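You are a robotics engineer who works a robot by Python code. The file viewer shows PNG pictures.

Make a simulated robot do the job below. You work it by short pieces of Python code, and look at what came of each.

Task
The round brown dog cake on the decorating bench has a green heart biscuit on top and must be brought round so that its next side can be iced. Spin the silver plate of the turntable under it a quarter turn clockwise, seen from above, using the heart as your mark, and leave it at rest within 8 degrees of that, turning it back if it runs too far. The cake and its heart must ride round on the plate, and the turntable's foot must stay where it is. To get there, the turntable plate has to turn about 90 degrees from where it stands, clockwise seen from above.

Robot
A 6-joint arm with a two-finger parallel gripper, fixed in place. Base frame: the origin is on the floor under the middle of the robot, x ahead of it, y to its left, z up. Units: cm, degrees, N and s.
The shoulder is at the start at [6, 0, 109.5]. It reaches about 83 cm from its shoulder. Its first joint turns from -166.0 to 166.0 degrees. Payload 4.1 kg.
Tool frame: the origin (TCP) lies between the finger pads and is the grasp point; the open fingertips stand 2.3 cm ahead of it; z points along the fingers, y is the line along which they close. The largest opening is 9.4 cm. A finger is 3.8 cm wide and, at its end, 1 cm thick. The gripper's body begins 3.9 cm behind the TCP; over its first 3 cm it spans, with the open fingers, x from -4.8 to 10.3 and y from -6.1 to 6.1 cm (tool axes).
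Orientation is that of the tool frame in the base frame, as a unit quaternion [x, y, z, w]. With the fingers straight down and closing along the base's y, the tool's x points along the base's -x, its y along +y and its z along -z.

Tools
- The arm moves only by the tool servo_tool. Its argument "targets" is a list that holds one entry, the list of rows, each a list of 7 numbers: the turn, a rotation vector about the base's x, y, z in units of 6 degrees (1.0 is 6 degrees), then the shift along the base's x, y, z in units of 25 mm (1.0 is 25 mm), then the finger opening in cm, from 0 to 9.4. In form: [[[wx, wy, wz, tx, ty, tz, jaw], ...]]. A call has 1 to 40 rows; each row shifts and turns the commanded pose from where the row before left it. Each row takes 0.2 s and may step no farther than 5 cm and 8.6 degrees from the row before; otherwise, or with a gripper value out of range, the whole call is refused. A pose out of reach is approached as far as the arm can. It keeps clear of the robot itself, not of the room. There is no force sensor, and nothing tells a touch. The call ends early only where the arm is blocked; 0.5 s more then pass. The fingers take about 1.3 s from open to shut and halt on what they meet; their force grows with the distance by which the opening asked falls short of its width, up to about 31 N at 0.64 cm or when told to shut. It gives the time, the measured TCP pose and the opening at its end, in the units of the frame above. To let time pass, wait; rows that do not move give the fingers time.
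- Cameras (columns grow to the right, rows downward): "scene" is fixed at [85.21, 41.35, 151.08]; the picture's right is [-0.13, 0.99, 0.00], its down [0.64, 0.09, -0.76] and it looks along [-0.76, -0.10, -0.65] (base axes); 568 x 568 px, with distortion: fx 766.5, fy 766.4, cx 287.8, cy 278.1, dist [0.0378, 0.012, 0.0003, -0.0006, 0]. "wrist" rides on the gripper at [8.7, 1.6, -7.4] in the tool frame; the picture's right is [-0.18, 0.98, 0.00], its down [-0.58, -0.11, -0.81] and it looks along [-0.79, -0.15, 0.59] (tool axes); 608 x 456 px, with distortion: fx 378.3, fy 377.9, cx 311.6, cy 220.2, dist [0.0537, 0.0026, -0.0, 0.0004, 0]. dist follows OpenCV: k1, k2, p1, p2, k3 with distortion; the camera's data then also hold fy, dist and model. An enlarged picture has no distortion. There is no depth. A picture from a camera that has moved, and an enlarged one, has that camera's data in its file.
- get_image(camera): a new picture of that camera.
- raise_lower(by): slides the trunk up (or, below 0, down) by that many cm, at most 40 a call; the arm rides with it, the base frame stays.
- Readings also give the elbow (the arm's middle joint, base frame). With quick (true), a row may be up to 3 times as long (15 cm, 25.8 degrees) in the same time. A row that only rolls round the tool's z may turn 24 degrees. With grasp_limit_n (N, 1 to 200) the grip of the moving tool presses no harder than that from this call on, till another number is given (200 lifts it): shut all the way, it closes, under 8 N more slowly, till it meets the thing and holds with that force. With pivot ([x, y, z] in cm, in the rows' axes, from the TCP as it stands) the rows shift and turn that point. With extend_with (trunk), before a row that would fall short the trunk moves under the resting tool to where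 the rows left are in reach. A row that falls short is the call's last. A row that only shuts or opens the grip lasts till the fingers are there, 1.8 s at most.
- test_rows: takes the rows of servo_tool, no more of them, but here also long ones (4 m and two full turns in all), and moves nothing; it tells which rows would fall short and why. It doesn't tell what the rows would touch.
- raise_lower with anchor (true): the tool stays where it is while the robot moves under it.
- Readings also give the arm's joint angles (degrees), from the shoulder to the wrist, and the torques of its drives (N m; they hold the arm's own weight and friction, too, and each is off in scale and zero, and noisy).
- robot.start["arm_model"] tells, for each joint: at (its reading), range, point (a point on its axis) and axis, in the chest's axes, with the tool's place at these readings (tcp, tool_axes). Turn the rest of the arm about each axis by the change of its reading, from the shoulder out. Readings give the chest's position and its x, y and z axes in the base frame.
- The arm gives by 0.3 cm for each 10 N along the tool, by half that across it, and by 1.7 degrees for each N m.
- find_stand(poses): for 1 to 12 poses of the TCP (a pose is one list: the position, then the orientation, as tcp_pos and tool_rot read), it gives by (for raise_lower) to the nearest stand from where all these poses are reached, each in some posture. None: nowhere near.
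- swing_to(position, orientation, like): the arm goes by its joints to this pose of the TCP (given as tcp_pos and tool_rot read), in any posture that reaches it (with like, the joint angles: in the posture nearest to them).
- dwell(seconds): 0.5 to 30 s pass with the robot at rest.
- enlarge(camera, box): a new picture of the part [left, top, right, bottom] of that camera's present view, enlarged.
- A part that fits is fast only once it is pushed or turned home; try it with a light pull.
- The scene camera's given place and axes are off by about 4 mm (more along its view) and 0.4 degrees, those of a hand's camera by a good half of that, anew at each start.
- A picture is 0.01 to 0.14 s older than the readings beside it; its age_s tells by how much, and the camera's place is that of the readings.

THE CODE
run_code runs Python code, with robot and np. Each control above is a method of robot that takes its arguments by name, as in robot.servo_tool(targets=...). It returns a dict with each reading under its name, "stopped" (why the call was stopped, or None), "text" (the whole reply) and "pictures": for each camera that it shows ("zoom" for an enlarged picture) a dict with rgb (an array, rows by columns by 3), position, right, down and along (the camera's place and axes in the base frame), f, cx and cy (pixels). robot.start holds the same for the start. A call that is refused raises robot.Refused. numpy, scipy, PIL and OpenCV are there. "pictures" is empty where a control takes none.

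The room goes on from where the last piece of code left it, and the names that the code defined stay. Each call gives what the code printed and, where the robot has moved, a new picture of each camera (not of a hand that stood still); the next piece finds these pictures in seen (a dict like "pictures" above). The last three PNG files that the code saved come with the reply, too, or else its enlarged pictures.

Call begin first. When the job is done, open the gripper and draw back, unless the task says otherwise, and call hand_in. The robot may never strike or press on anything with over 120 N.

Request:
begin()

```text
The code runs in /workdir/runs/start0.
t: 0.0
tcp_pos: [7.08, 37.9, 114.35]
tool_rot: [0.0, 1.0, 0.0, 0.001]
finger_gap: 9.38
joint angles: [-88.1, 2.7, 0.0, 107.9, 0.0, 69.4, 88.1]
joint torques: [0.46, -10.66, 0.08, -7.18, 0.02, -0.01, -0.02]
elbow: [6.33, 5.0, 140.22]
trunk travel left (down, up): [-52.5, 6.5]
chest position: [0.08, -0.09, 109.56]
chest axes: [[1.0, -0.0002, 0.0], [0.0002, 1.0, -0.0001], [0.0, 0.0001, 1.0]]
at 0 s; pictures: scene, wrist
```

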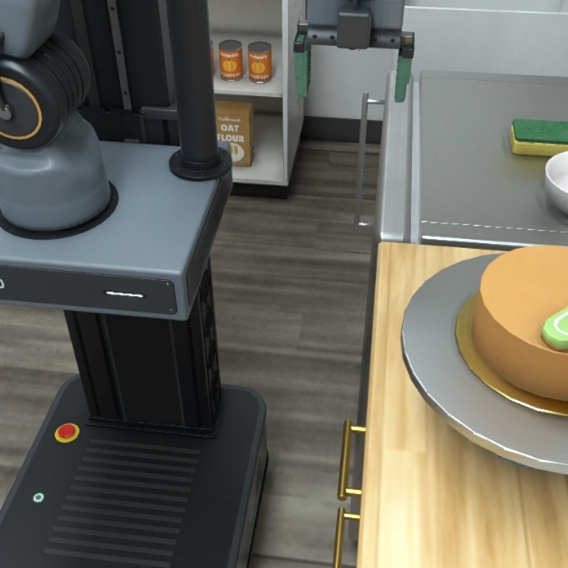

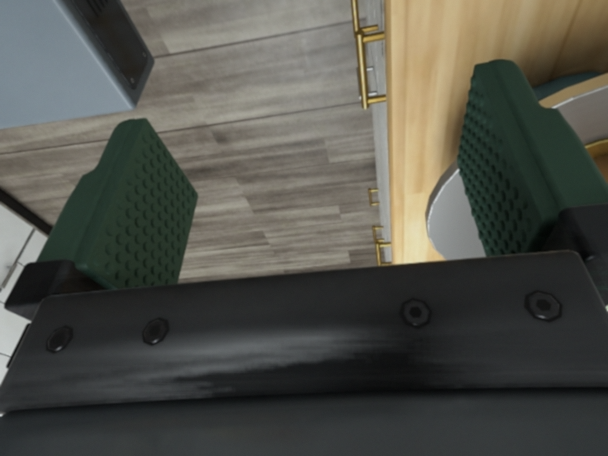

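```python
for k,v in robot.start.items():
    if k!='pictures': print(k, v)
for c,p in robot.start['pictures'].items():
    print(c,{k:v for k,v in p.items() if k!='rgb'})
r=robot.enlarge(camera='scene',box=[368,230,568,490])
print(r['text'])
```

```text
stopped None
text t: 0.0
tcp_pos: [7.08, 37.9, 114.35]
tool_rot: [0.0, 1.0, 0.0, 0.001]
finger_gap: 9.38
joint angles: [-88.1, 2.7, 0.0, 107.9, 0.0, 69.4, 88.1]
joint torques: [0.46, -10.66, 0.08, -7.18, 0.02, -0.01, -0.02]
elbow: [6.33, 5.0, 140.22]
trunk travel left (down, up): [-52.5, 6.5]
chest position: [0.08, -0.09, 109.56]
chest axes: [[1.0, -0.0002, 0.0], [0.0002, 1.0, -0.0001], [0.0, 0.0001, 1.0]]
t 0.0
tcp_pos [7.08, 37.9, 114.35]
tool_rot [0.0, 1.0, 0.0, 0.001]
finger_gap 9.38
joint angles [-88.1, 2.7, 0.0, 107.9, 0.0, 69.4, 88.1]
joint torques [0.46, -10.66, 0.08, -7.18, 0.02, -0.01, -0.02]
elbow [6.33, 5.0, 140.22]
trunk travel left (down, up) [-52.5, 6.5]
chest position [0.08, -0.09, 109.56]
chest axes [[1.0, -0.0002, 0.0], [0.0002, 1.0, -0.0001], [0.0, 0.0001, 1.0]]
arm_model {'at': [-88.11, 2.72, 0.0, 107.87, 0.0, 69.4, 88.12], 'range': [[-164.0, 164.0], [-84.0, 118.0], [0.0, 0.0], [2.0, 147.0], [-164.0, 164.0], [-115.0, 115.0], [-172.0, 172.0]], 'point': [[6.0, -0.01, -16.08], [6.01, -0.01, 0.01], [6.02, 0.43, 9.36], [6.18, 5.08, 31.02], [6.55, 16.44, 30.62], [7.26, 37.87, 22.56], [7.26, 37.87, 15.56]], 'axis': [[0.0, 0.0001, -1.0], [-0.9995, 0.033, 0.0001], [0.0, 0.0, 0.0], [-0.9995, 0.033, 0.0001], [0.0309, 0.9356, -0.3516], [-0.9995, 0.033, 0.0001], [0.0, 0.0002, -1.0]], 'slides': [False, False, False, False, False, False, False], 'tcp': [7.26, 37.87, 4.86], 'tool_axes': [[-1.0, 0.0002, 0.0], [0.0002, 1.0, 0.0002], [0.0, 0.0002, -1.0]]}
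scene {'position': array([ 85.21,  41.35, 151.08]), 'right': array([-0.1348,  0.9909,  0.    ]), 'down': array([ 0.64  ,  0.0871, -0.7634]), 'along': array([-0.7565, -0.1029, -0.6459]), 'f': 766.5, 'cx': 287.8, 'cy': 278.1, 'fy': 766.4, 'dist': array([ 0.0378,  0.012 ,  0.0003, -0.0006,  0.    ]), 'model': 'radial', 'age_s': 0.021}
wrist {'position': array([ -1.44,  39.57, 121.73]), 'right': array([1.841e-01, 9.829e-01, 9.000e-04]), 'down': array([ 0.5809, -0.1096,  0.8065]), 'along': array([ 0.7929, -0.1479, -0.5912]), 'f': 378.3, 'cx': 311.6, 'cy': 220.2, 'fy': 377.9, 'dist': array([ 0.0537,  0.0026, -0.    ,  0.0004,  0.    ]), 'model': 'radial', 'age_s': 0.027}
2.19 times; it has an f, cx and cy of its own
at 0 s; pictures: 002_zoom.png
```

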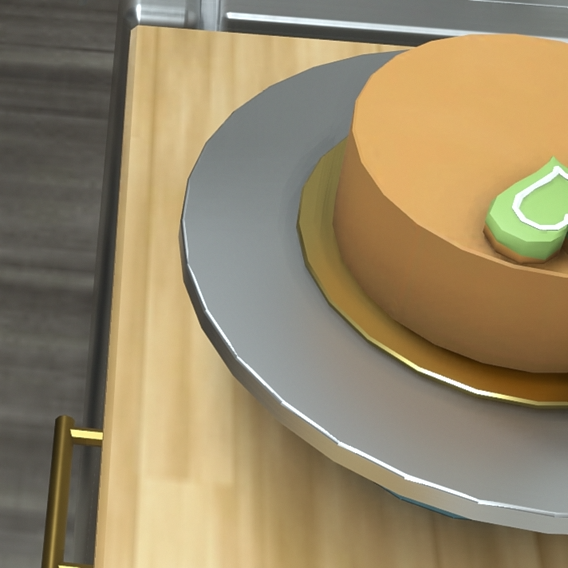

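```python
import cv2
from scipy.spatial.transform import Rotation as R
from PIL import Image, ImageDraw
def K(p): return np.array([[p['f'],0,p['cx']],[0,p.get('fy',p['f']),p['cy']],[0,0,1.]])
def D(p): return np.array(p.get('dist',np.zeros(5)),float) if p.get('dist',None) is not None else np.zeros(5)
def M(p): return np.array([p['right'],p['down'],p['along']],float).T
def rays(p,uv):
    uv=np.array(uv,float).reshape(-1,1,2)
    n=cv2.undistortPoints(uv,K(p),D(p)).reshape(-1,2)
    d=np.c_[n,np.ones(len(n))]@M(p).T
    return d/np.linalg.norm(d,axis=1)[:,None]
def onz(p,uv,z):
    d=rays(p,uv); o=np.array(p['position'])
    return o+d*((z-o[2])/d[:,2])[:,None]
def proj(p,X):
    X=np.array(X,float).reshape(-1,3)
    c=(X-np.array(p['position']))@np.linalg.inv(M(p)).T
    return cv2.projectPoints(c,np.zeros(3),np.zeros(3),K(p),D(p))[0].reshape(-1,2)
def tri(obs):
    A=np.zeros((3,3));b=np.zeros(3)
    for p,uv in obs:
        d=rays(p,uv)[0];P=np.eye(3)-np.outer(d,d);A+=P;b+=P@np.array(p['position'])
    X=np.linalg.solve(A,b)
    return X,[np.round(proj(p,X)[0]-uv,1) for p,uv in obs]
S0=robot.start['pictures']['scene'];W0=robot.start['pictures']['wrist']
for z in (80,85,90,95,100):
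    print(z, onz(S0,[[379,243],[358,567],[402,335],[560,472],[500,253]],z).round(1).tolist())
    print('   w', onz(W0,[[387,2],[392,260],[427,220]],z).round(1).tolist())
Image.fromarray(W0['rgb']).resize((1216,912),Image.LANCZOS).save('w.png')
Image.fromarray(S0['rgb']).resize((1136,1136),Image.LANCZOS).save('s.png')
```

```text
80 [[-8.1, 42.6, 80.0], [44.9, 42.9, 80.0], [11.4, 46.5, 80.0], [30.6, 64.1, 80.0], [-8.0, 60.6, 80.0]]
   w [[18.5, 43.8, 80.0], [72.1, 43.6, 80.0], [58.4, 50.2, 80.0]]
85 [[-1.5, 42.5, 85.0], [47.7, 42.8, 85.0], [16.6, 46.2, 85.0], [34.5, 62.5, 85.0], [-1.5, 59.2, 85.0]]
   w [[16.1, 43.3, 85.0], [63.3, 43.1, 85.0], [51.3, 48.9, 85.0]]
90 [[5.0, 42.4, 90.0], [50.5, 42.7, 90.0], [21.8, 45.8, 90.0], [38.3, 60.9, 90.0], [5.1, 57.9, 90.0]]
   w [[13.7, 42.8, 90.0], [54.5, 42.6, 90.0], [44.1, 47.6, 90.0]]
95 [[11.6, 42.4, 95.0], [53.4, 42.6, 95.0], [27.0, 45.4, 95.0], [42.1, 59.3, 95.0], [11.6, 56.5, 95.0]]
   w [[11.3, 42.3, 95.0], [45.7, 42.1, 95.0], [36.9, 46.4, 95.0]]
100 [[18.2, 42.3, 100.0], [56.2, 42.4, 100.0], [32.2, 45.1, 100.0], [46.0, 57.7, 100.0], [18.2, 55.2, 100.0]]
   w [[8.9, 41.8, 100.0], [36.9, 41.7, 100.0], [29.7, 45.1, 100.0]]
at 0 s; pictures: w.png, s.png
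```

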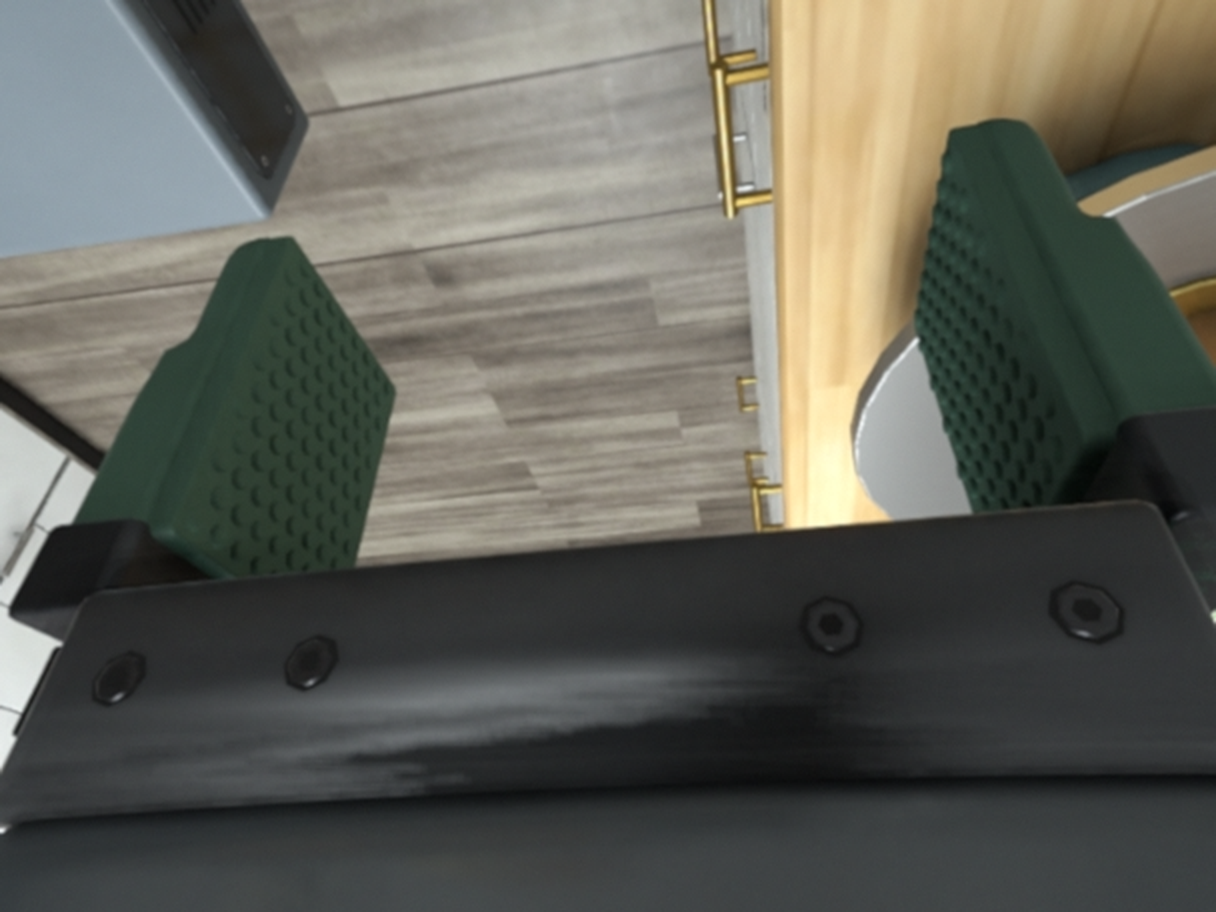

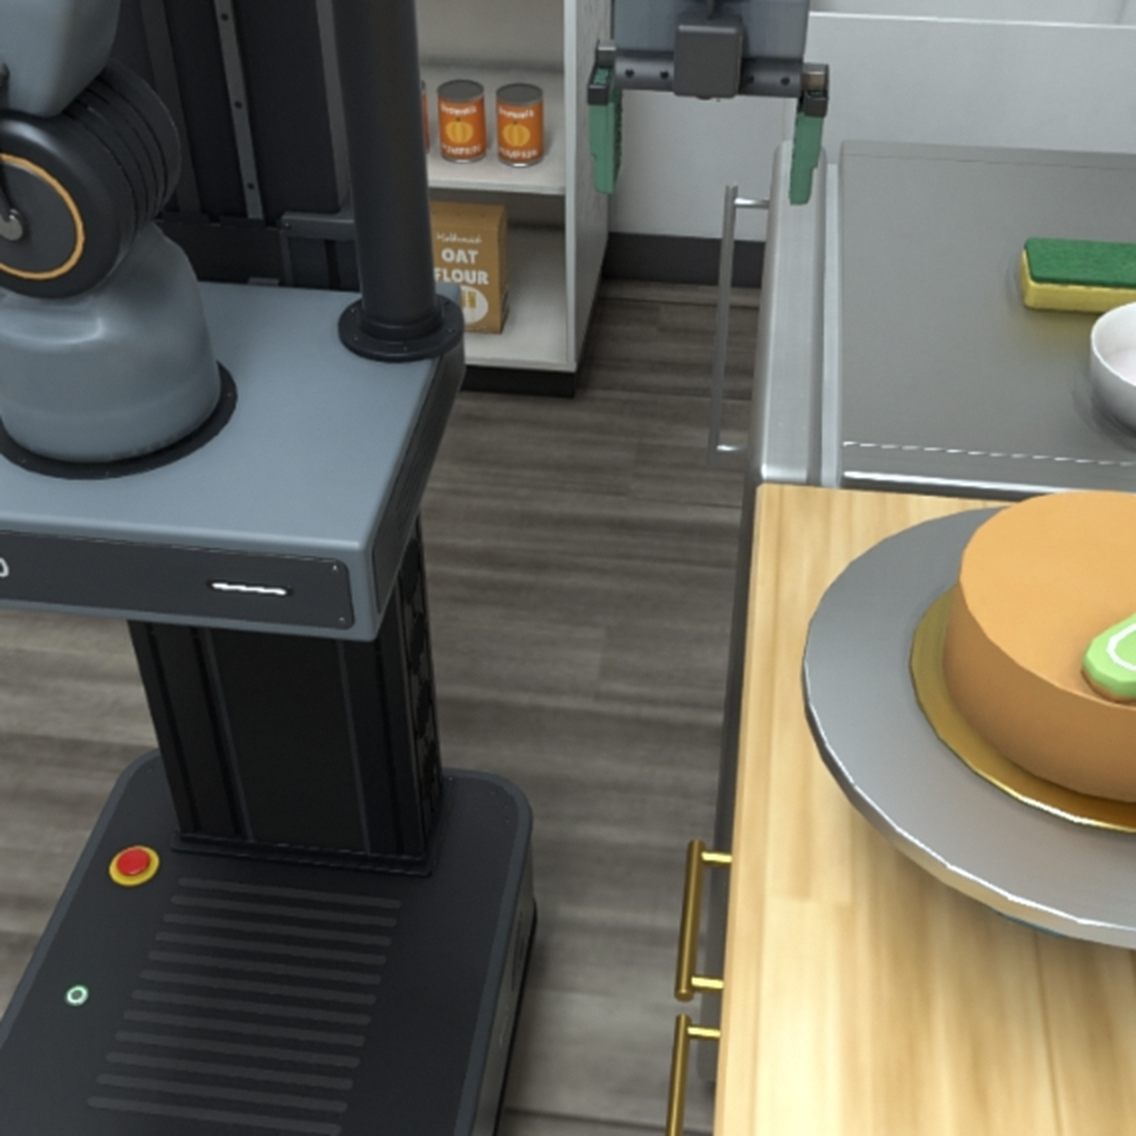

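```python
st={'pos':np.array(robot.start['tcp_pos']),'rot':R.from_quat(robot.start['tool_rot']),'jaw':9.4}
def upd(r):
    st['pos']=np.array(r['tcp_pos'],float);st['rot']=R.from_quat(r['tool_rot']);st['last']=r
    return r
def mkrows(p0,r0,p1,r1,jaw,step=2.5,astep=6):
    dp=np.array(p1,float)-p0; dr=(r1*r0.inv()).as_rotvec(degrees=True)
    n=int(max(1,np.ceil(np.linalg.norm(dp)/step),np.ceil(np.linalg.norm(dr)/astep)))
    return [list(dr/n/6)+list(dp/n/2.5)+[jaw] for _ in range(n)]
def show(r):
    print({k:r[k] for k in ('t','tcp_pos','tool_rot','finger_gap','joint angles','stopped') if k in r})
def go(p=None,rot=None,jaw=None,step=2.5,astep=6,test=False,**kw):
    p=st['pos'] if p is None else p; rot=st['rot'] if rot is None else rot
    if jaw is not None and not test: st['jaw']=jaw
    rows=mkrows(st['pos'],st['rot'],p,rot,st['jaw'],step,astep)
    if test: 
        print(robot.test_rows(targets=[rows[:40]])['text']);return
    for i in range(0,len(rows),40):
        r=upd(robot.servo_tool(targets=[[ [float(x) for x in q] for q in rows[i:i+40]]],**kw))
        if r['stopped']: break
    show(r);return r
DOWN=R.from_quat([0,1,0,0])
def Rz(a): return R.from_euler('z',a,degrees=True)
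def Rx(a): return R.from_euler('x',a,degrees=True)
def Ry(a): return R.from_euler('y',a,degrees=True)
go([10,40,124],Rz(55)*DOWN,test=True)
r=go([10,40,124],Rz(55)*DOWN)
print(r['text'])
```

```text
every row is in reach
{'t': 2.5, 'tcp_pos': [10.1, 40.13, 123.95], 'tool_rot': [-0.461, 0.888, 0.001, -0.002], 'finger_gap': 9.38, 'joint angles': [-84.0, 5.1, 0.0, 88.5, 0.2, 86.3, 29.1], 'stopped': None}
t: 2.5
tcp_pos: [10.1, 40.13, 123.95]
tool_rot: [-0.461, 0.888, 0.001, -0.002]
finger_gap: 9.38
joint angles: [-84.0, 5.1, 0.0, 88.5, 0.2, 86.3, 29.1]
joint torques: [0.26, -11.68, -0.36, -7.31, -0.04, 0.05, 0.03]
elbow: [6.59, 6.61, 140.34]
joints allow a turn about the tool's z of: [140.0, -200.0]
trunk travel left (down, up): [-52.5, 6.5]
chest position: [0.09, -0.1, 109.56]
chest axes: [[1.0, 0.0, 0.0], [0.0, 1.0, -0.0001], [0.0, 0.0001, 1.0]]
at 2 s; pictures: scene, wrist
```

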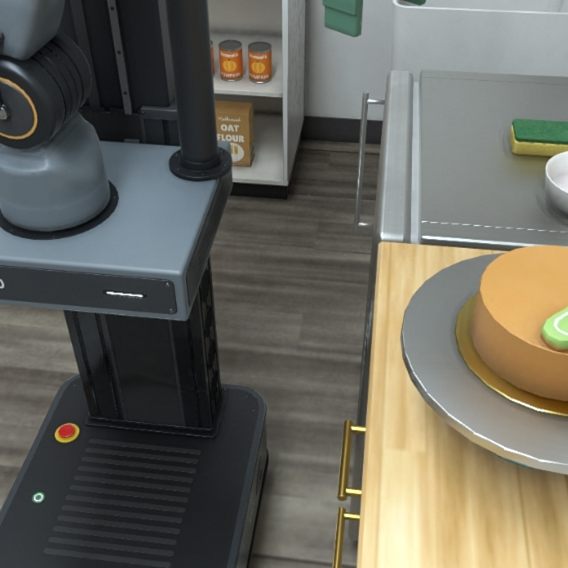

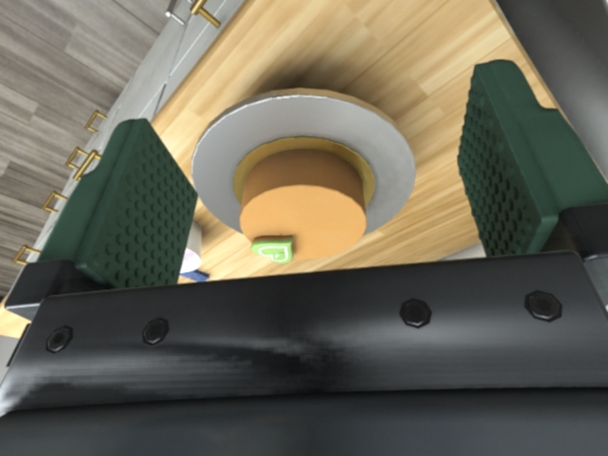

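```python
W1=seen['wrist'];S1=seen['scene']
ZW1=robot.enlarge(camera='wrist',box=[170,70,440,290])['pictures']['zoom']
ZS1=robot.enlarge(camera='scene',box=[368,230,568,490])['pictures']['zoom']
print({k:v for k,v in ZW1.items() if k!='rgb'},ZW1['rgb'].shape)
print({k:v for k,v in ZS1.items() if k!='rgb'},ZS1['rgb'].shape)
def sv(p,name,s=2):
    im=Image.fromarray(p['rgb'] if isinstance(p,dict) else p); im.resize((int(im.width*s),int(im.height*s)),Image.LANCZOS).save(name)
sv(ZW1,'a.png');sv(ZS1,'b.png')
```

```text
{'position': array([  3.74,  33.88, 131.47]), 'right': array([-0.6974,  0.7167,  0.0051]), 'down': array([0.4275, 0.4102, 0.8056]), 'along': array([ 0.5752,  0.5639, -0.5925]), 'f': 785.6, 'cx': 317.4, 'cy': 309.5, 'age_s': 0.029} (454, 608, 3)
{'position': array([ 85.21,  41.35, 151.08]), 'right': array([-0.1348,  0.9909,  0.    ]), 'down': array([ 0.64  ,  0.0871, -0.7634]), 'along': array([-0.7565, -0.1029, -0.6459]), 'f': 1679.3, 'cx': -67.8, 'cy': 105.3, 'age_s': 0.023} (568, 568, 3)
at 2 s; pictures: a.png, b.png
```

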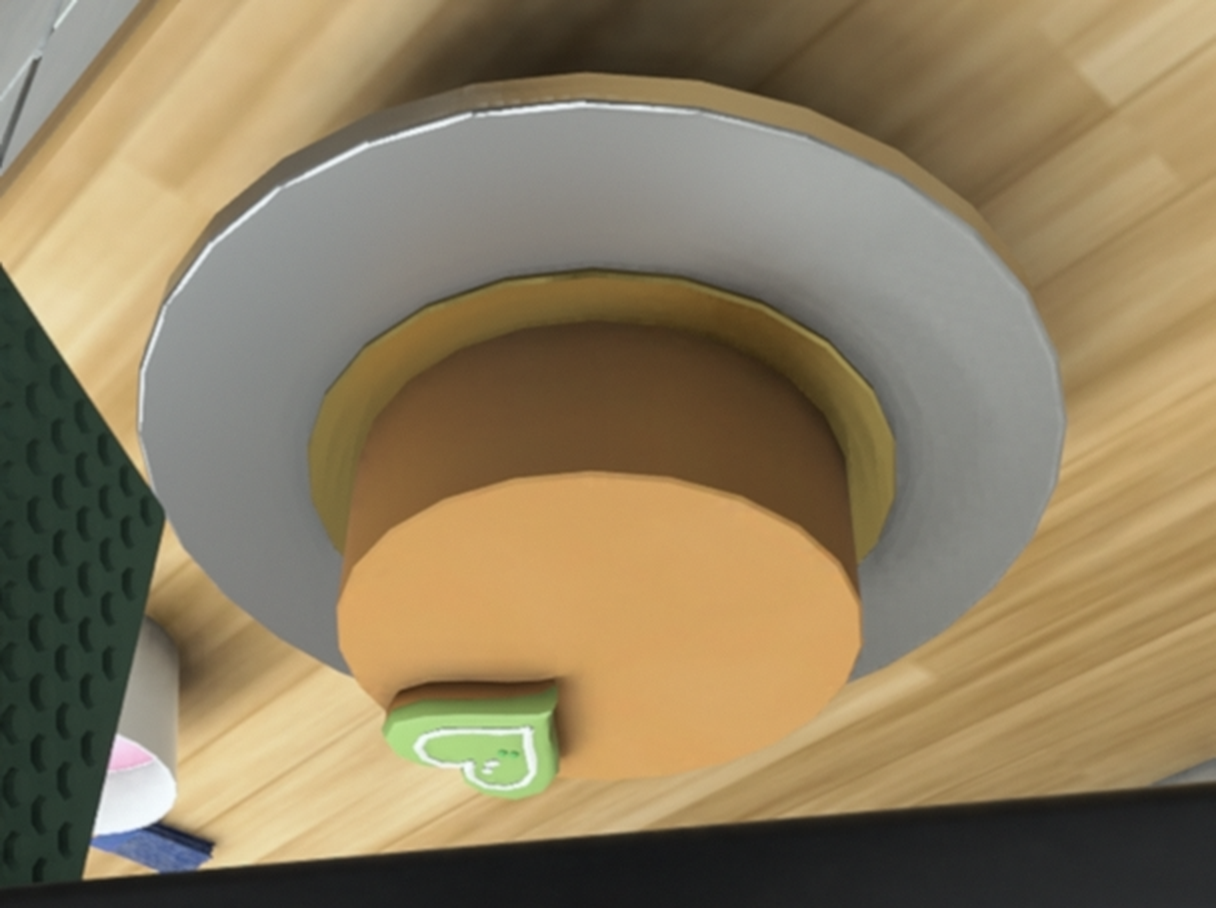

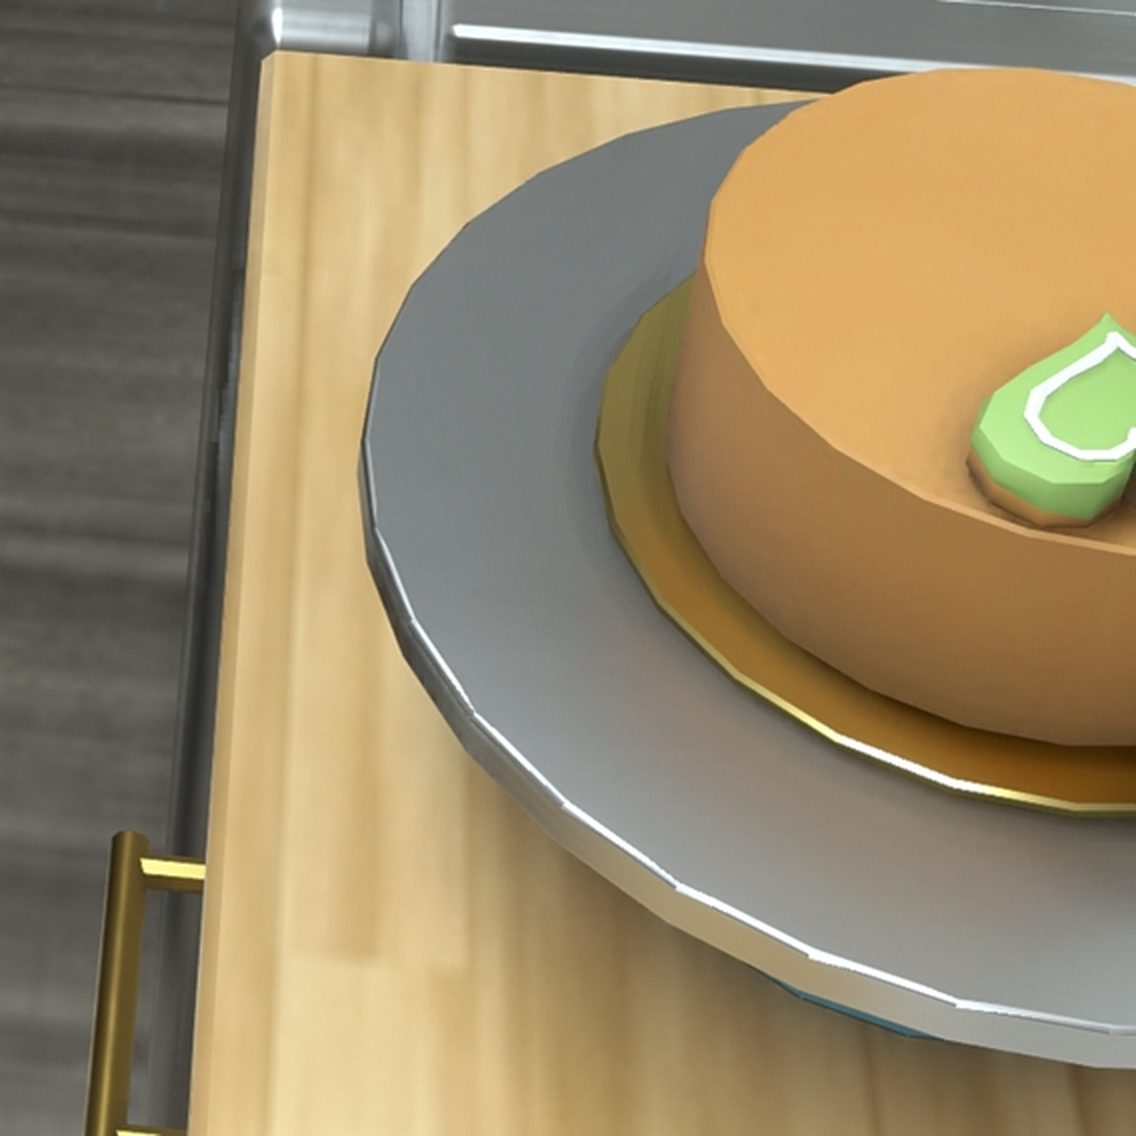

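```python
from scipy.optimize import least_squares
def fitc(obs,x0):
    def f(x):
        return np.concatenate([np.linalg.norm(onz(p,uv,x[2])[:,:2]-x[:2],axis=1)-x[3] for p,uv in obs])
    s=least_squares(f,x0);return s.x.round(2),s.fun.round(2)
pw=np.array([[142,398],[163,310],[211,242],[280,186],[369,144],[473,114],[586,102],[700,112],[810,138],[900,178],[975,230],[1030,296],[1058,365],[1060,470],[1020,560],[940,635],[165,520],[240,607],[320,662]])/2-.25
ps=np.array([[365,440],[377,532],[413,622],[474,712],[566,805],[679,886],[812,955],[957,1002],[1110,1029],[376,360],[412,288],[467,224],[540,173],[630,133],[735,107]])/2-.25
print('plate',fitc([(ZW1,pw),(ZS1,ps)],[28,59,97,14]))
cw=np.array([[338,615],[355,565],[400,524],[450,495],[520,477],[590,472],[670,477],[740,495],[800,527],[845,572],[861,630],[845,680],[790,730],[720,762],[640,777],[355,680]])/2-.25
cs=np.array([[706,260],[722,325],[770,390],[835,448],[922,497],[1025,534],[1130,553],[711,205],[744,150],[800,110],[870,80],[950,68],[1040,70]])/2-.25
print('cake',fitc([(ZW1,cw),(ZS1,cs)],[28,59,104,8]))
print('heart tip line',tri([(ZW1,np.array([528,731])/2-.25),(ZS1,np.array([1114,339])/2-.25)]))
bw=np.array([[311,440],[326,392],[363,346],[425,307],[503,280],[592,270],[682,278],[765,302],[830,340],[875,390],[895,440],[893,495]])/2-.25
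bs=np.array([[598,445],[611,522],[660,600],[738,675],[838,738],[955,784],[1075,805],[609,372],[645,312]])/2-.25
print('board',fitc([(ZW1,bw),(ZS1,bs)],[28,59,97,9]))
# lower rim edge
lw=np.array([[590,72],[470,85],[365,117],[280,160],[700,80],[805,107],[900,150],[975,207]])/2-.25
ls=np.array([[665,920],[565,845],[466,750],[800,990],[945,1038],[1100,1066]])/2-.25
print('low',fitc([(ZW1,lw),(ZS1,ls)],[28,59,97,14]))
for z in (95,95.5,96,96.5,97,97.5):
    print(z,np.linalg.norm(onz(ZW1,lw,z)[:,:2]-fitc([(ZW1,pw),(ZS1,ps)],[28,59,97,14])[0][:2],axis=1).round(2))
for z in (86,88,90,92,94):
    print(z,onz(ZS1,np.array([[276,52],[215,1000],[800,95]])/2,z).round(1).tolist(), onz(W1,[[490,0],[555,105],[247,0],[160,112]],z).round(1).tolist())
```

```text
plate (array([30.72, 59.07, 99.29, 14.  ]), array([-0.03,  0.07,  0.09,  0.08,  0.  ,  0.01,  0.02, -0.06, -0.03,
       -0.02,  0.03,  0.01, -0.05, -0.02,  0.07,  0.02,  0.09, -0.06,
       -0.04, -0.03, -0.04, -0.04, -0.04, -0.02, -0.  ,  0.04,  0.  ,
       -0.02,  0.02, -0.02, -0.01, -0.02, -0.01,  0.01]))
cake (array([ 30.75,  58.97, 105.27,   7.47]), array([ 0.01,  0.06,  0.01,  0.1 ,  0.05, -0.02,  0.02,  0.03, -0.01,
       -0.01, -0.03, -0.02, -0.06,  0.02,  0.04,  0.05, -0.07, -0.01,
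       -0.05, -0.01, -0.02, -0.01,  0.01, -0.05, -0.05, -0.09,  0.02,
        0.04,  0.05]))
heart tip line (array([ 33.86739504,  58.99034557, 106.76771365]), [array([0.2, 0.2]), array([-0.4,  0.2])])
board (array([30.63, 58.97, 99.55,  8.94]), array([ 0.08,  0.13,  0.13,  0.05,  0.02, -0.03, -0.05,  0.  ,  0.03,
        0.02,  0.02, -0.02, -0.12, -0.02, -0.06, -0.06, -0.03,  0.02,
       -0.01, -0.08, -0.02]))
low (array([30.69, 59.03, 98.2 , 14.03]), array([ 0.01,  0.  , -0.  ,  0.05,  0.01, -0.02, -0.  , -0.01,  0.  ,
       -0.08, -0.02,  0.03,  0.01,  0.01]))
95 [11.89 12.02 12.31 12.8  11.94 12.13 12.54 13.06]
95.5 [12.23 12.33 12.57 12.98 12.27 12.42 12.75 13.18]
96 [12.58 12.65 12.84 13.17 12.6  12.71 12.98 13.31]
96.5 [12.92 12.97 13.11 13.37 12.94 13.01 13.21 13.46]
97 [13.26 13.3  13.39 13.58 13.27 13.31 13.45 13.62]
97.5 [13.6  13.62 13.67 13.8  13.61 13.61 13.7  13.79]
86 [[-0.5, 42.9, 86.0], [36.3, 43.0, 86.0], [-0.5, 59.2, 86.0]] [[4.3, 62.6, 86.0], [4.4, 82.8, 86.0], [23.1, 42.9, 86.0], [44.1, 43.0, 86.0]]
88 [[2.1, 42.8, 88.0], [37.8, 43.0, 88.0], [2.1, 58.7, 88.0]] [[4.3, 61.3, 88.0], [4.3, 80.6, 88.0], [22.2, 42.5, 88.0], [42.4, 42.6, 88.0]]
90 [[4.8, 42.8, 90.0], [39.3, 42.9, 90.0], [4.8, 58.1, 90.0]] [[4.3, 60.0, 90.0], [4.3, 78.5, 90.0], [21.4, 42.1, 90.0], [40.6, 42.2, 90.0]]
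92 [[7.4, 42.7, 92.0], [40.8, 42.9, 92.0], [7.4, 57.6, 92.0]] [[4.3, 58.8, 92.0], [4.3, 76.3, 92.0], [20.5, 41.7, 92.0], [38.8, 41.8, 92.0]]
94 [[10.0, 42.7, 94.0], [42.3, 42.8, 94.0], [10.0, 57.0, 94.0]] [[4.2, 57.5, 94.0], [4.3, 74.2, 94.0], [19.7, 41.3, 94.0], [37.0, 41.4, 94.0]]
at 2 s; pictures: none, as the robot has not moved
```

```python
C=np.array([30.7,59.05]);ZP=98.75
hp=onz(ZW1,np.array([[528,731],[468,767]])/2-.25,106.77);print(hp, np.degrees(np.arctan2(*(hp[1]-hp[0])[[1,0]])), np.degrees(np.arctan2(*(hp[1,:2]-C)[::-1])))
print('bowl',onz(S1,[[546,175],[560,200]],94),'sponge',onz(S1,[[512,130]],92),'pole',onz(S1,[[200,165]],90))
print('cup',onz(W1,[[195,235],[195,275]],90))
am=robot.start['arm_model']
def fk(q,chest=np.array([0.08,-0.09,109.56])):
    Rm=np.eye(3);t=np.zeros(3);pts=[]
    for i in range(7):
        ax=np.array(am['axis'][i]);pt=np.array(am['point'][i]);pts.append(Rm@pt+t+np.array([0,0,0]))
        if np.linalg.norm(ax)<.5: continue
        Ri=R.from_rotvec(ax/np.linalg.norm(ax)*np.radians(q[i]-am['at'][i])).as_matrix()
        t=Rm@(pt-Ri@pt)+t;Rm=Rm@Ri
    return Rm@np.array(am['tcp'])+t+chest, R.from_matrix(Rm@np.array(am['tool_axes']).T), np.array(pts)+chest
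print(fk(st['last']['joint angles'])[0],fk(st['last']['joint angles'])[1].as_quat())
def ik(p,rot,q0,chest=np.array([0.08,-0.09,109.56])):
    idx=[0,1,3,4,5,6]
    def f(x):
        q=np.zeros(7);q[idx]=x;a,b,_=fk(q,chest);return np.r_[a-p,(b*rot.inv()).as_rotvec()*20]
    s=least_squares(f,np.array(q0)[idx]);q=np.zeros(7);q[idx]=s.x;return q,np.linalg.norm(s.fun)
def rim(th,rad,z=None,up=1):
    z=ZP if z is None else z
    c,s=np.cos(np.radians(th)),np.sin(np.radians(th))
    zz=np.array([-c,-s,0]);yy=np.array([0,0,up]);xx=np.cross(yy,zz)
    return np.array([C[0]+rad*c,C[1]+rad*s,z]),R.from_matrix(np.c_[xx,yy,zz])
for up in (1,-1):
    q=[-45,20,0,110,0,-50,0]
    for th,rad in [(-60,22),(-60,13)]+[(t,13) for t in range(-70,-171,-10)]+[(-150,22),(-160,22)]:
        q,e=ik(*rim(th,rad,up=up),q);print(up,th,rad,q.round(0),round(e,2),fk(q)[2][[3,5]].round(0).tolist())
```

```text
[[ 33.85720592  58.96668058 106.77      ]
 [ 36.65919131  58.99432979 106.77      ]] 0.5653604228727799 -0.5352362210101146
bowl [[-7.96505556 64.2131161  94.        ]
 [-2.0573359  65.30212323 94.        ]] sponge [[-23.59181242  61.35956271  92.        ]] pole [[-10.454795    15.11921042  90.        ]]
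cup [[63.12862198 60.41559905 90.        ]
 [77.5410918  68.8831981  90.        ]]
[ 10.23925239  39.93798453 124.13767931] [-0.4608636   0.88746882  0.00170244 -0.00097111]
1 -60 22 [-29.  57.   0.  87. -91. -91. 126.] 0.0 [[31.0, 14.0, 124.0], [51.0, 25.0, 99.0]]
1 -60 13 [-39.  57.   0.  85. -83. -84. 127.] 0.0 [[28.0, 18.0, 123.0], [46.0, 32.0, 99.0]]
1 -70 13 [-41.  51.   0.  99. -72. -80. 118.] 0.0 [[26.0, 17.0, 126.0], [41.0, 30.0, 99.0]]
1 -80 13 [-44.  47.   0. 110. -58. -77. 109.] 0.0 [[24.0, 17.0, 128.0], [36.0, 29.0, 99.0]]
1 -90 13 [-49.  43.   0. 119. -42. -77. 102.] 0.0 [[22.0, 18.0, 130.0], [31.0, 28.0, 99.0]]
1 -100 13 [-56.  41.   0. 125. -24. -78.  96.] 0.0 [[19.0, 19.0, 131.0], [25.0, 29.0, 99.0]]
1 -110 13 [-65.  40.   0. 128.  -5. -78.  91.] 0.0 [[16.0, 21.0, 131.0], [20.0, 30.0, 99.0]]
1 -120 13 [-74.  41.   0. 127.  14. -78.  87.] 0.0 [[12.0, 22.0, 131.0], [15.0, 32.0, 99.0]]
1 -130 13 [-82.  42.   0. 123.  33. -77.  82.] 0.0 [[9.0, 23.0, 130.0], [11.0, 36.0, 99.0]]
1 -140 13 [-88.  45.   0. 115.  50. -77.  75.] 0.0 [[7.0, 24.0, 129.0], [7.0, 39.0, 99.0]]
1 -150 13 [-93.  49.   0. 105.  65. -78.  67.] 0.0 [[5.0, 26.0, 127.0], [4.0, 44.0, 99.0]]
1 -160 13 [-95.  54.   0.  93.  77. -82.  58.] 0.0 [[4.0, 27.0, 125.0], [2.0, 49.0, 99.0]]
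1 -170 13 [-96.  61.   0.  77.  87. -87.  49.] 0.0 [[3.0, 29.0, 122.0], [0.0, 54.0, 99.0]]
1 -150 22 [-104.   46.    0.  113.   75.  -84.   69.] 0.0 [[0.0, 24.0, 129.0], [-4.0, 39.0, 99.0]]
1 -160 22 [-106.   52.    0.   97.   86.  -88.   59.] 0.0 [[-1.0, 26.0, 126.0], [-7.0, 45.0, 99.0]]
-1 -60 22 [-29.  57.   0.  87. -91. -91. -54.] 0.0 [[31.0, 14.0, 124.0], [51.0, 25.0, 99.0]]
-1 -60 13 [-39.  57.   0.  85. -83. -84. -53.] 0.0 [[28.0, 18.0, 123.0], [46.0, 32.0, 99.0]]
-1 -70 13 [-41.  51.   0.  99. -72. -80. -62.] 0.0 [[26.0, 17.0, 126.0], [41.0, 30.0, 99.0]]
-1 -80 13 [-44.  47.   0. 110. -58. -77. -71.] 0.0 [[24.0, 17.0, 128.0], [36.0, 29.0, 99.0]]
-1 -90 13 [-49.  43.   0. 119. -42. -77. -78.] 0.0 [[22.0, 18.0, 130.0], [31.0, 28.0, 99.0]]
-1 -100 13 [-56.  41.   0. 125. -24. -78. -84.] 0.0 [[19.0, 19.0, 131.0], [25.0, 29.0, 99.0]]
-1 -110 13 [-65.  40.   0. 128.  -5. -78. -89.] 0.0 [[16.0, 21.0, 131.0], [20.0, 30.0, 99.0]]
-1 -120 13 [-74.  41.   0. 127.  14. -78. -93.] 0.0 [[12.0, 22.0, 131.0], [15.0, 32.0, 99.0]]
-1 -130 13 [-82.  42.   0. 123.  33. -77. -98.] 0.0 [[9.0, 23.0, 130.0], [11.0, 36.0, 99.0]]
-1 -140 13 [ -88.   45.    0.  115.   50.  -77. -105.] 0.0 [[7.0, 24.0, 129.0], [7.0, 39.0, 99.0]]
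-1 -150 13 [ -93.   49.    0.  105.   65.  -78. -113.] 0.0 [[5.0, 26.0, 127.0], [4.0, 44.0, 99.0]]
-1 -160 13 [ -95.   54.    0.   93.   77.  -82. -122.] 0.0 [[4.0, 27.0, 125.0], [2.0, 49.0, 99.0]]
-1 -170 13 [ -96.   61.    0.   77.   87.  -87. -131.] 0.0 [[3.0, 29.0, 122.0], [0.0, 54.0, 99.0]]
-1 -150 22 [-104.   46.    0.  113.   75.  -84. -111.] 0.0 [[0.0, 24.0, 129.0], [-4.0, 39.0, 99.0]]
-1 -160 22 [-106.   52.    0.   97.   86.  -88. -121.] 0.0 [[-1.0, 26.0, 126.0], [-7.0, 45.0, 99.0]]
at 2 s; pictures: none, as the robot has not moved
```

```python
p,rot=rim(-65,26,120,up=-1)
qh,e=ik(p,rot,[-30,50,0,90,-90,-90,-55]);print(p,qh.round(1),e)
q0=np.array(st['last']['joint angles'])
for s in np.linspace(0,1,11):
    a,b,pts=fk(q0+(qh-q0)*s);print(a.round(1),(a+b.apply([10,1.6,-7.4])).round(1),pts[5].round(1))
```

```text
[ 41.68807481  35.48599754 120.        ] [-24.4  26.9   0.   97.  -90.3 -90.5 -33.9] 2.214754931755924e-09
[ 10.2  39.9 124.1] [  3.2  32.7 131.5] [ 10.3  39.9 141.8]
[ 18.1  44.3 122.9] [ 10.2  35.5 127. ] [ 14.7  40.4 139.8]
[ 25.9  47.4 122.9] [ 18.3  37.5 123.6] [ 19.2  40.3 137.7]
[ 32.8  49.3 123.9] [ 26.7  38.6 121.5] [ 23.7  39.7 135.5]
[ 38.2  50.3 125.1] [ 34.8  39.1 120.6] [ 28.2  38.4 133.4]
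[ 42.   50.5 125.9] [ 41.8  39.2 120.5] [ 32.5  36.5 131.2]
[ 44.1  49.8 126. ] [ 47.4  38.9 120.8] [ 36.6  34.1 129. ]
[ 44.9  48.1 125.2] [ 51.4  38.4 120.9] [ 40.4  31.1 126.7]
[ 44.5  45.3 123.7] [ 53.7  37.4 120.5] [ 43.8  27.6 124.5]
[ 43.3  41.1 121.8] [ 54.4  35.7 119.6] [ 46.7  23.7 122.2]
[ 41.7  35.5 120. ] [ 53.9  33.  118.4] [ 49.2  19.4 120. ]
at 2 s; pictures: none, as the robot has not moved
```

```python
r=upd(robot.swing_to(position=[float(x) for x in p],orientation=[float(x) for x in rot.as_quat()],like=[float(x) for x in qh]));print(r['text'])
```

```text
t: 7.0
tcp_pos: [41.68, 35.57, 119.94]
tool_rot: [-0.69, -0.153, 0.152, 0.691]
finger_gap: 9.38
joint angles: [-24.2, 26.9, 0.0, 97.0, -90.3, -90.7, -34.0]
joint torques: [-0.04, -15.98, 0.06, -6.92, 0.99, -0.55, -0.01]
elbow: [21.62, 7.0, 135.85]
trunk travel left (down, up): [-52.5, 6.5]
chest position: [0.1, -0.09, 109.56]
chest axes: [[1.0, 0.0, -0.0001], [0.0, 1.0, -0.0001], [0.0001, 0.0001, 1.0]]
at 7 s; pictures: scene, wrist
```

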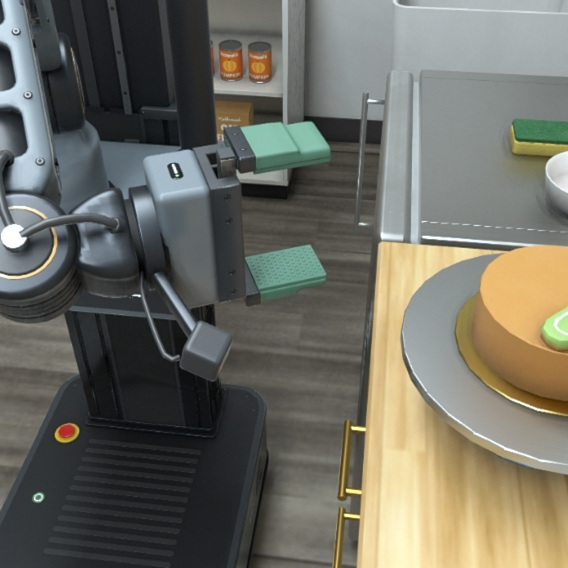

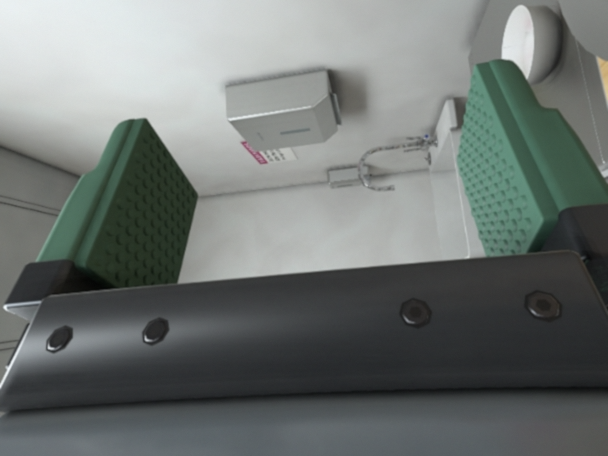

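```python
p,rot=rim(-65,26,ZP,up=-1)
go(p,rot,test=True)
r=go(p,rot,step=2)
```

```text
every row is in reach
{'t': 9.7, 'tcp_pos': [41.66, 35.27, 98.83], 'tool_rot': [-0.689, -0.153, 0.153, 0.691], 'finger_gap': 9.38, 'joint angles': [-24.1, 52.1, 0.0, 97.1, -90.7, -90.6, -59.2], 'stopped': None}
at 10 s; pictures: scene, wrist
```

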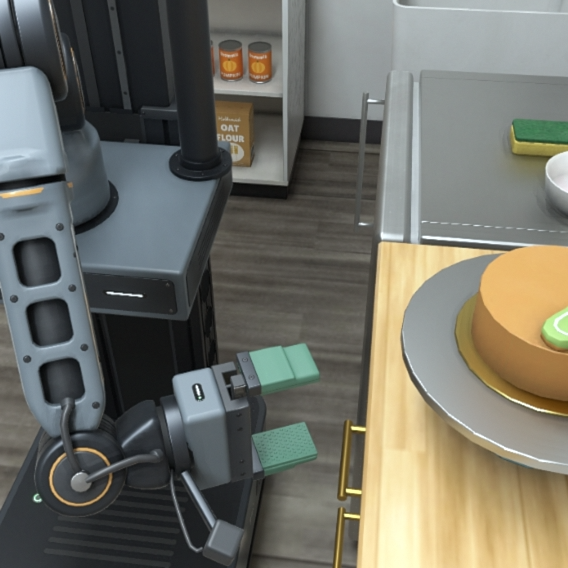

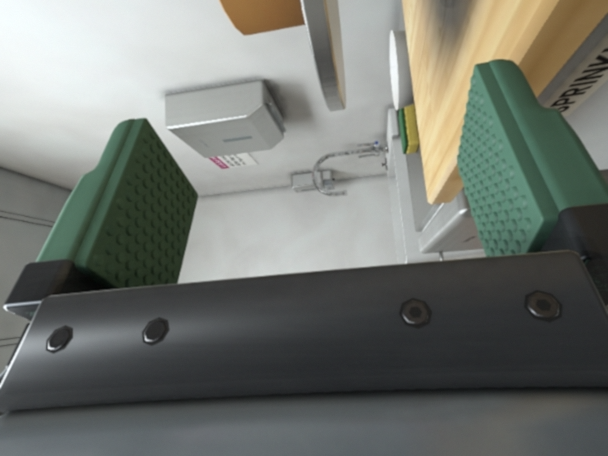

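```python
W2=seen['wrist']
p,rot=rim(-65,26,ZP,up=-1)
PF,RF=p,Rz(-33)*rot
r=go(PF,RF,step=2)
ZF0=robot.enlarge(camera='wrist',box=[190,0,490,270])['pictures']['zoom']
sv(ZF0,'a.png')
```

```text
{'t': 11.4, 'tcp_pos': [41.7, 35.59, 98.48], 'tool_rot': [0.708, -0.05, 0.049, -0.703], 'finger_gap': 9.38, 'joint angles': [-28.5, 43.4, 0.0, 118.9, -54.8, -79.3, -75.6], 'stopped': None}
at 11 s; pictures: scene, wrist, a.png
```

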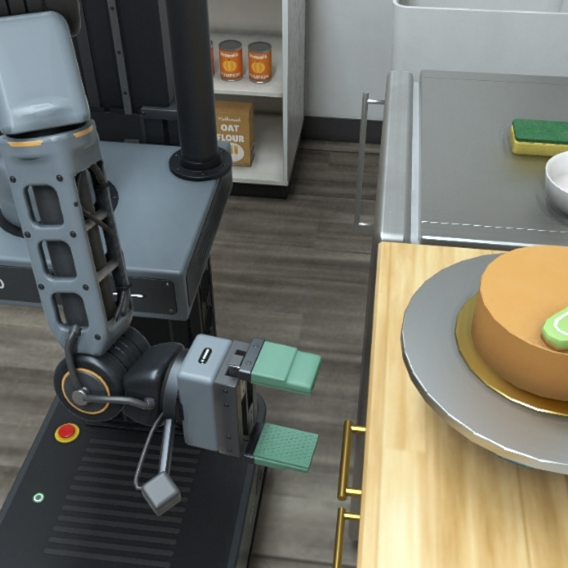

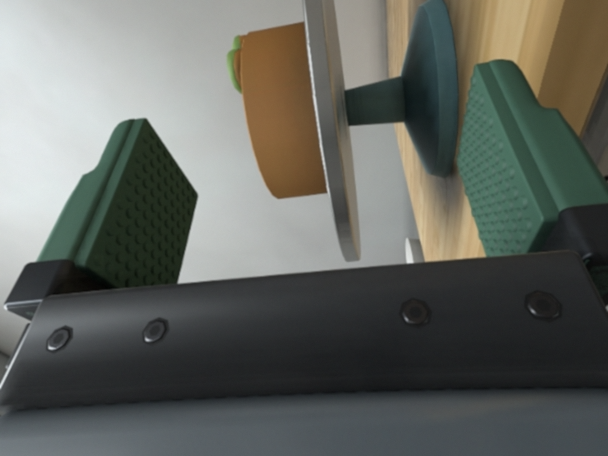

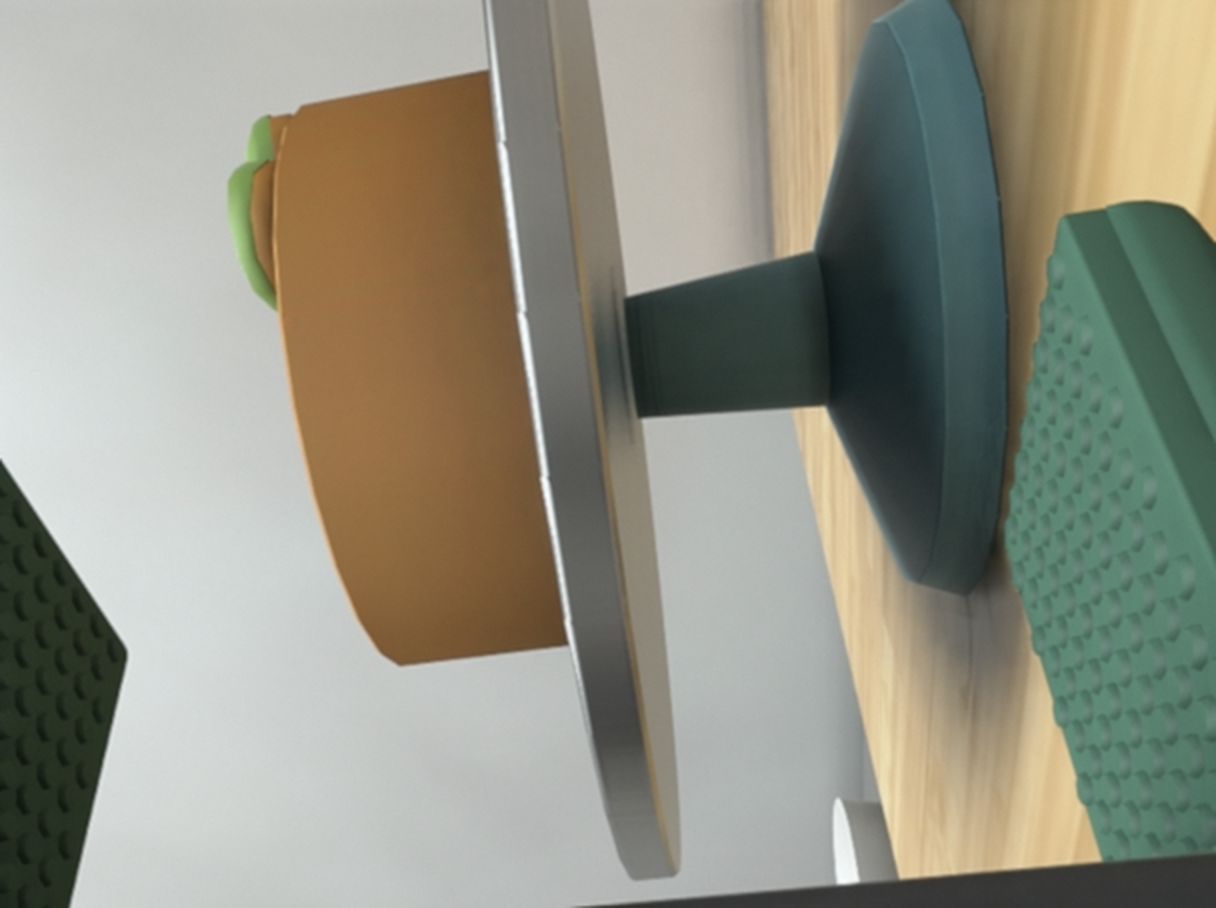

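```python
WF0=seen['wrist']
def circ(c,r,z,n=180):
    t=np.linspace(0,2*np.pi,n);return np.c_[c[0]+r*np.cos(t),c[1]+r*np.sin(t),np.full(n,z)]
def over(p,curves,name,s=2):
    im=Image.fromarray(p['rgb']);im=im.resize((im.width*s,im.height*s),Image.LANCZOS);d=ImageDraw.Draw(im)
    for X,col in curves:
        X=np.array(X).reshape(-1,3)
        ok=(X-np.array(p['position']))@np.array(p['along'])>1
        if not ok.any(): continue
        for u in (proj(p,X[ok])+.5)*s:
            d.ellipse([u[0]-1,u[1]-1,u[0]+1,u[1]+1],fill=col)
    im.save(name)
def model(): return [(circ(C,14,99.3),'red'),(circ(C,14,98.2),'blue'),(circ(C,7.5,105.27),'lime'),(circ(C,8,89.6),'yellow')]
over(ZF0,model(),'a.png');over(W2,model(),'b.png')
print(st['last']['text'])
```

```text
t: 11.4
tcp_pos: [41.7, 35.59, 98.48]
tool_rot: [0.708, -0.05, 0.049, -0.703]
finger_gap: 9.38
joint angles: [-28.5, 43.4, 0.0, 118.9, -54.8, -79.3, -75.6]
joint torques: [0.1, -16.97, 0.02, -4.15, 0.19, -1.17, -0.02]
elbow: [27.17, 11.72, 129.84]
joints allow a turn about the tool's z of: [240.0, -90.0]
trunk travel left (down, up): [-52.5, 6.5]
chest position: [0.1, -0.11, 109.56]
chest axes: [[1.0, 0.0, -0.0001], [0.0, 1.0, 0.0], [0.0001, 0.0, 1.0]]
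at 11 s; pictures: a.png, b.png
```

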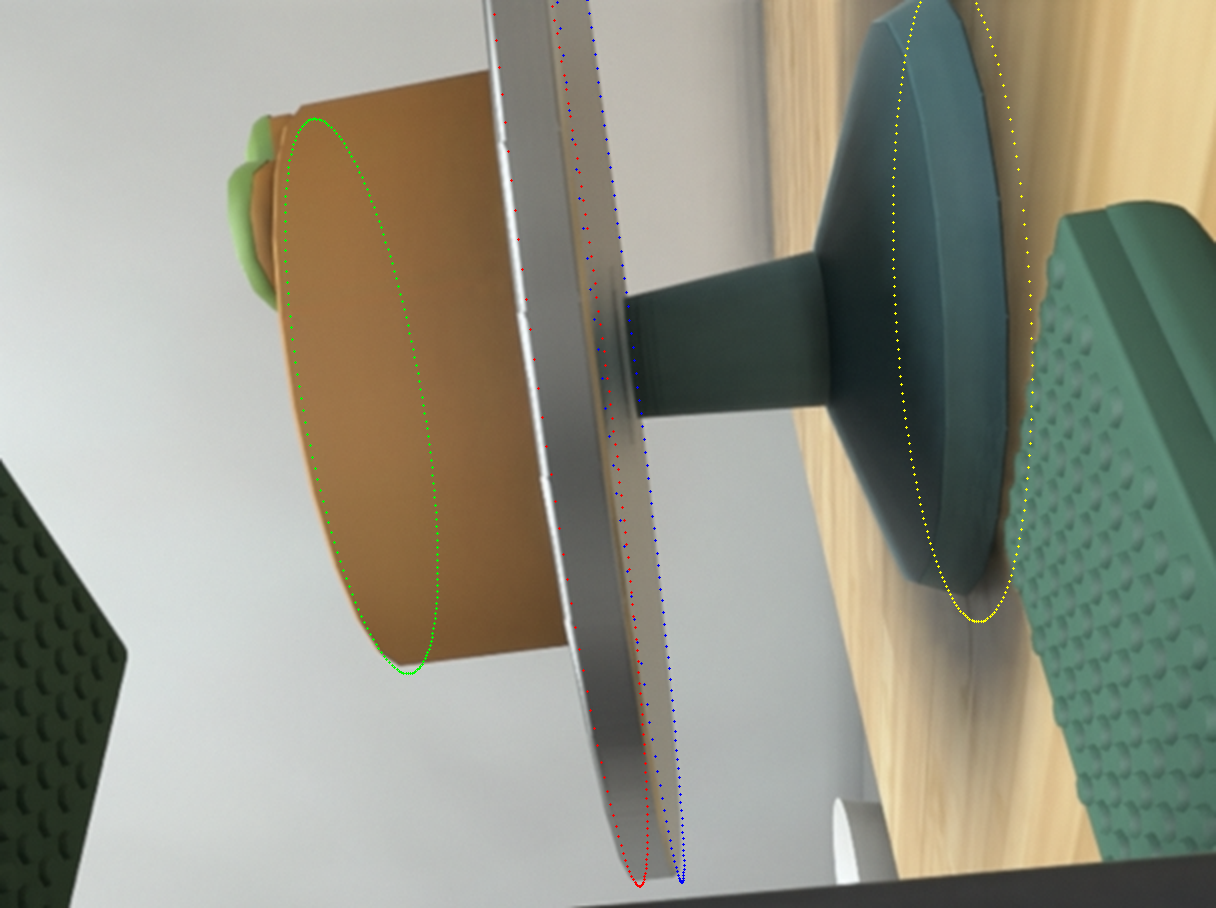

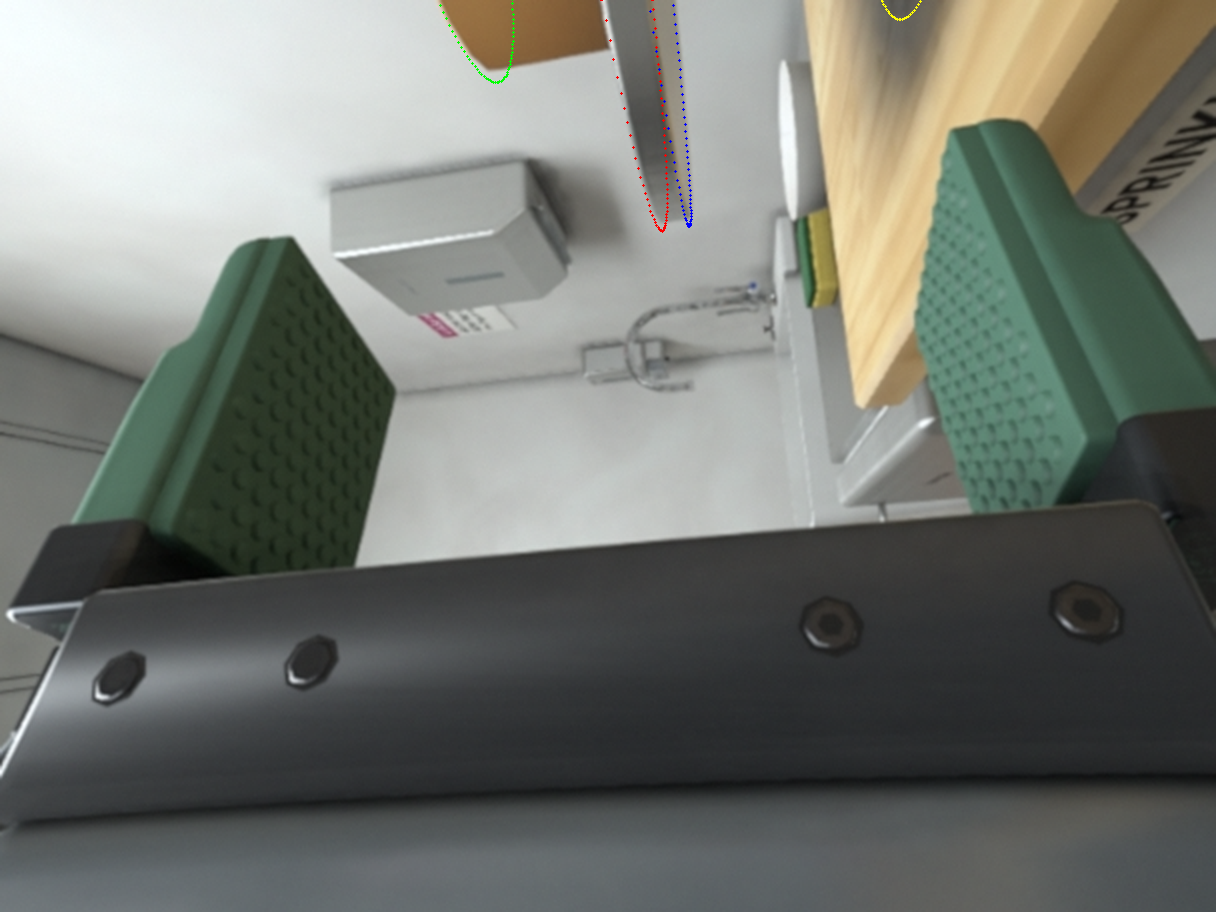

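```python
ZP=98.9
p,rot=rim(-65,22,ZP,up=-1);go(p,rot,step=1.5,astep=4);print(p)
p,rot=rim(-65,17,ZP,up=-1);go(p,rot,step=1,jaw=6.0);print(p)
W3=robot.get_image(camera='wrist')['pictures']['wrist']
Z3=robot.enlarge(camera='wrist',box=[160,0,500,255])['pictures']['zoom']
over(Z3,model(),'a.png')
```

```text
{'t': 13.5, 'tcp_pos': [39.99, 39.1, 99.03], 'tool_rot': [-0.689, -0.154, 0.156, 0.691], 'finger_gap': 9.38, 'joint angles': [-29.1, 51.9, 0.0, 96.6, -86.7, -88.1, -58.5], 'stopped': None}
[39.99760176 39.11122869 98.9       ]
{'t': 15.1, 'tcp_pos': [37.88, 43.7, 99.13], 'tool_rot': [-0.69, -0.152, 0.152, 0.691], 'finger_gap': 6.0, 'joint angles': [-35.1, 52.6, 0.0, 95.2, -81.3, -84.7, -58.2], 'stopped': None}
[37.88451045 43.64276762 98.9       ]
at 15 s; pictures: scene, wrist, a.png
```

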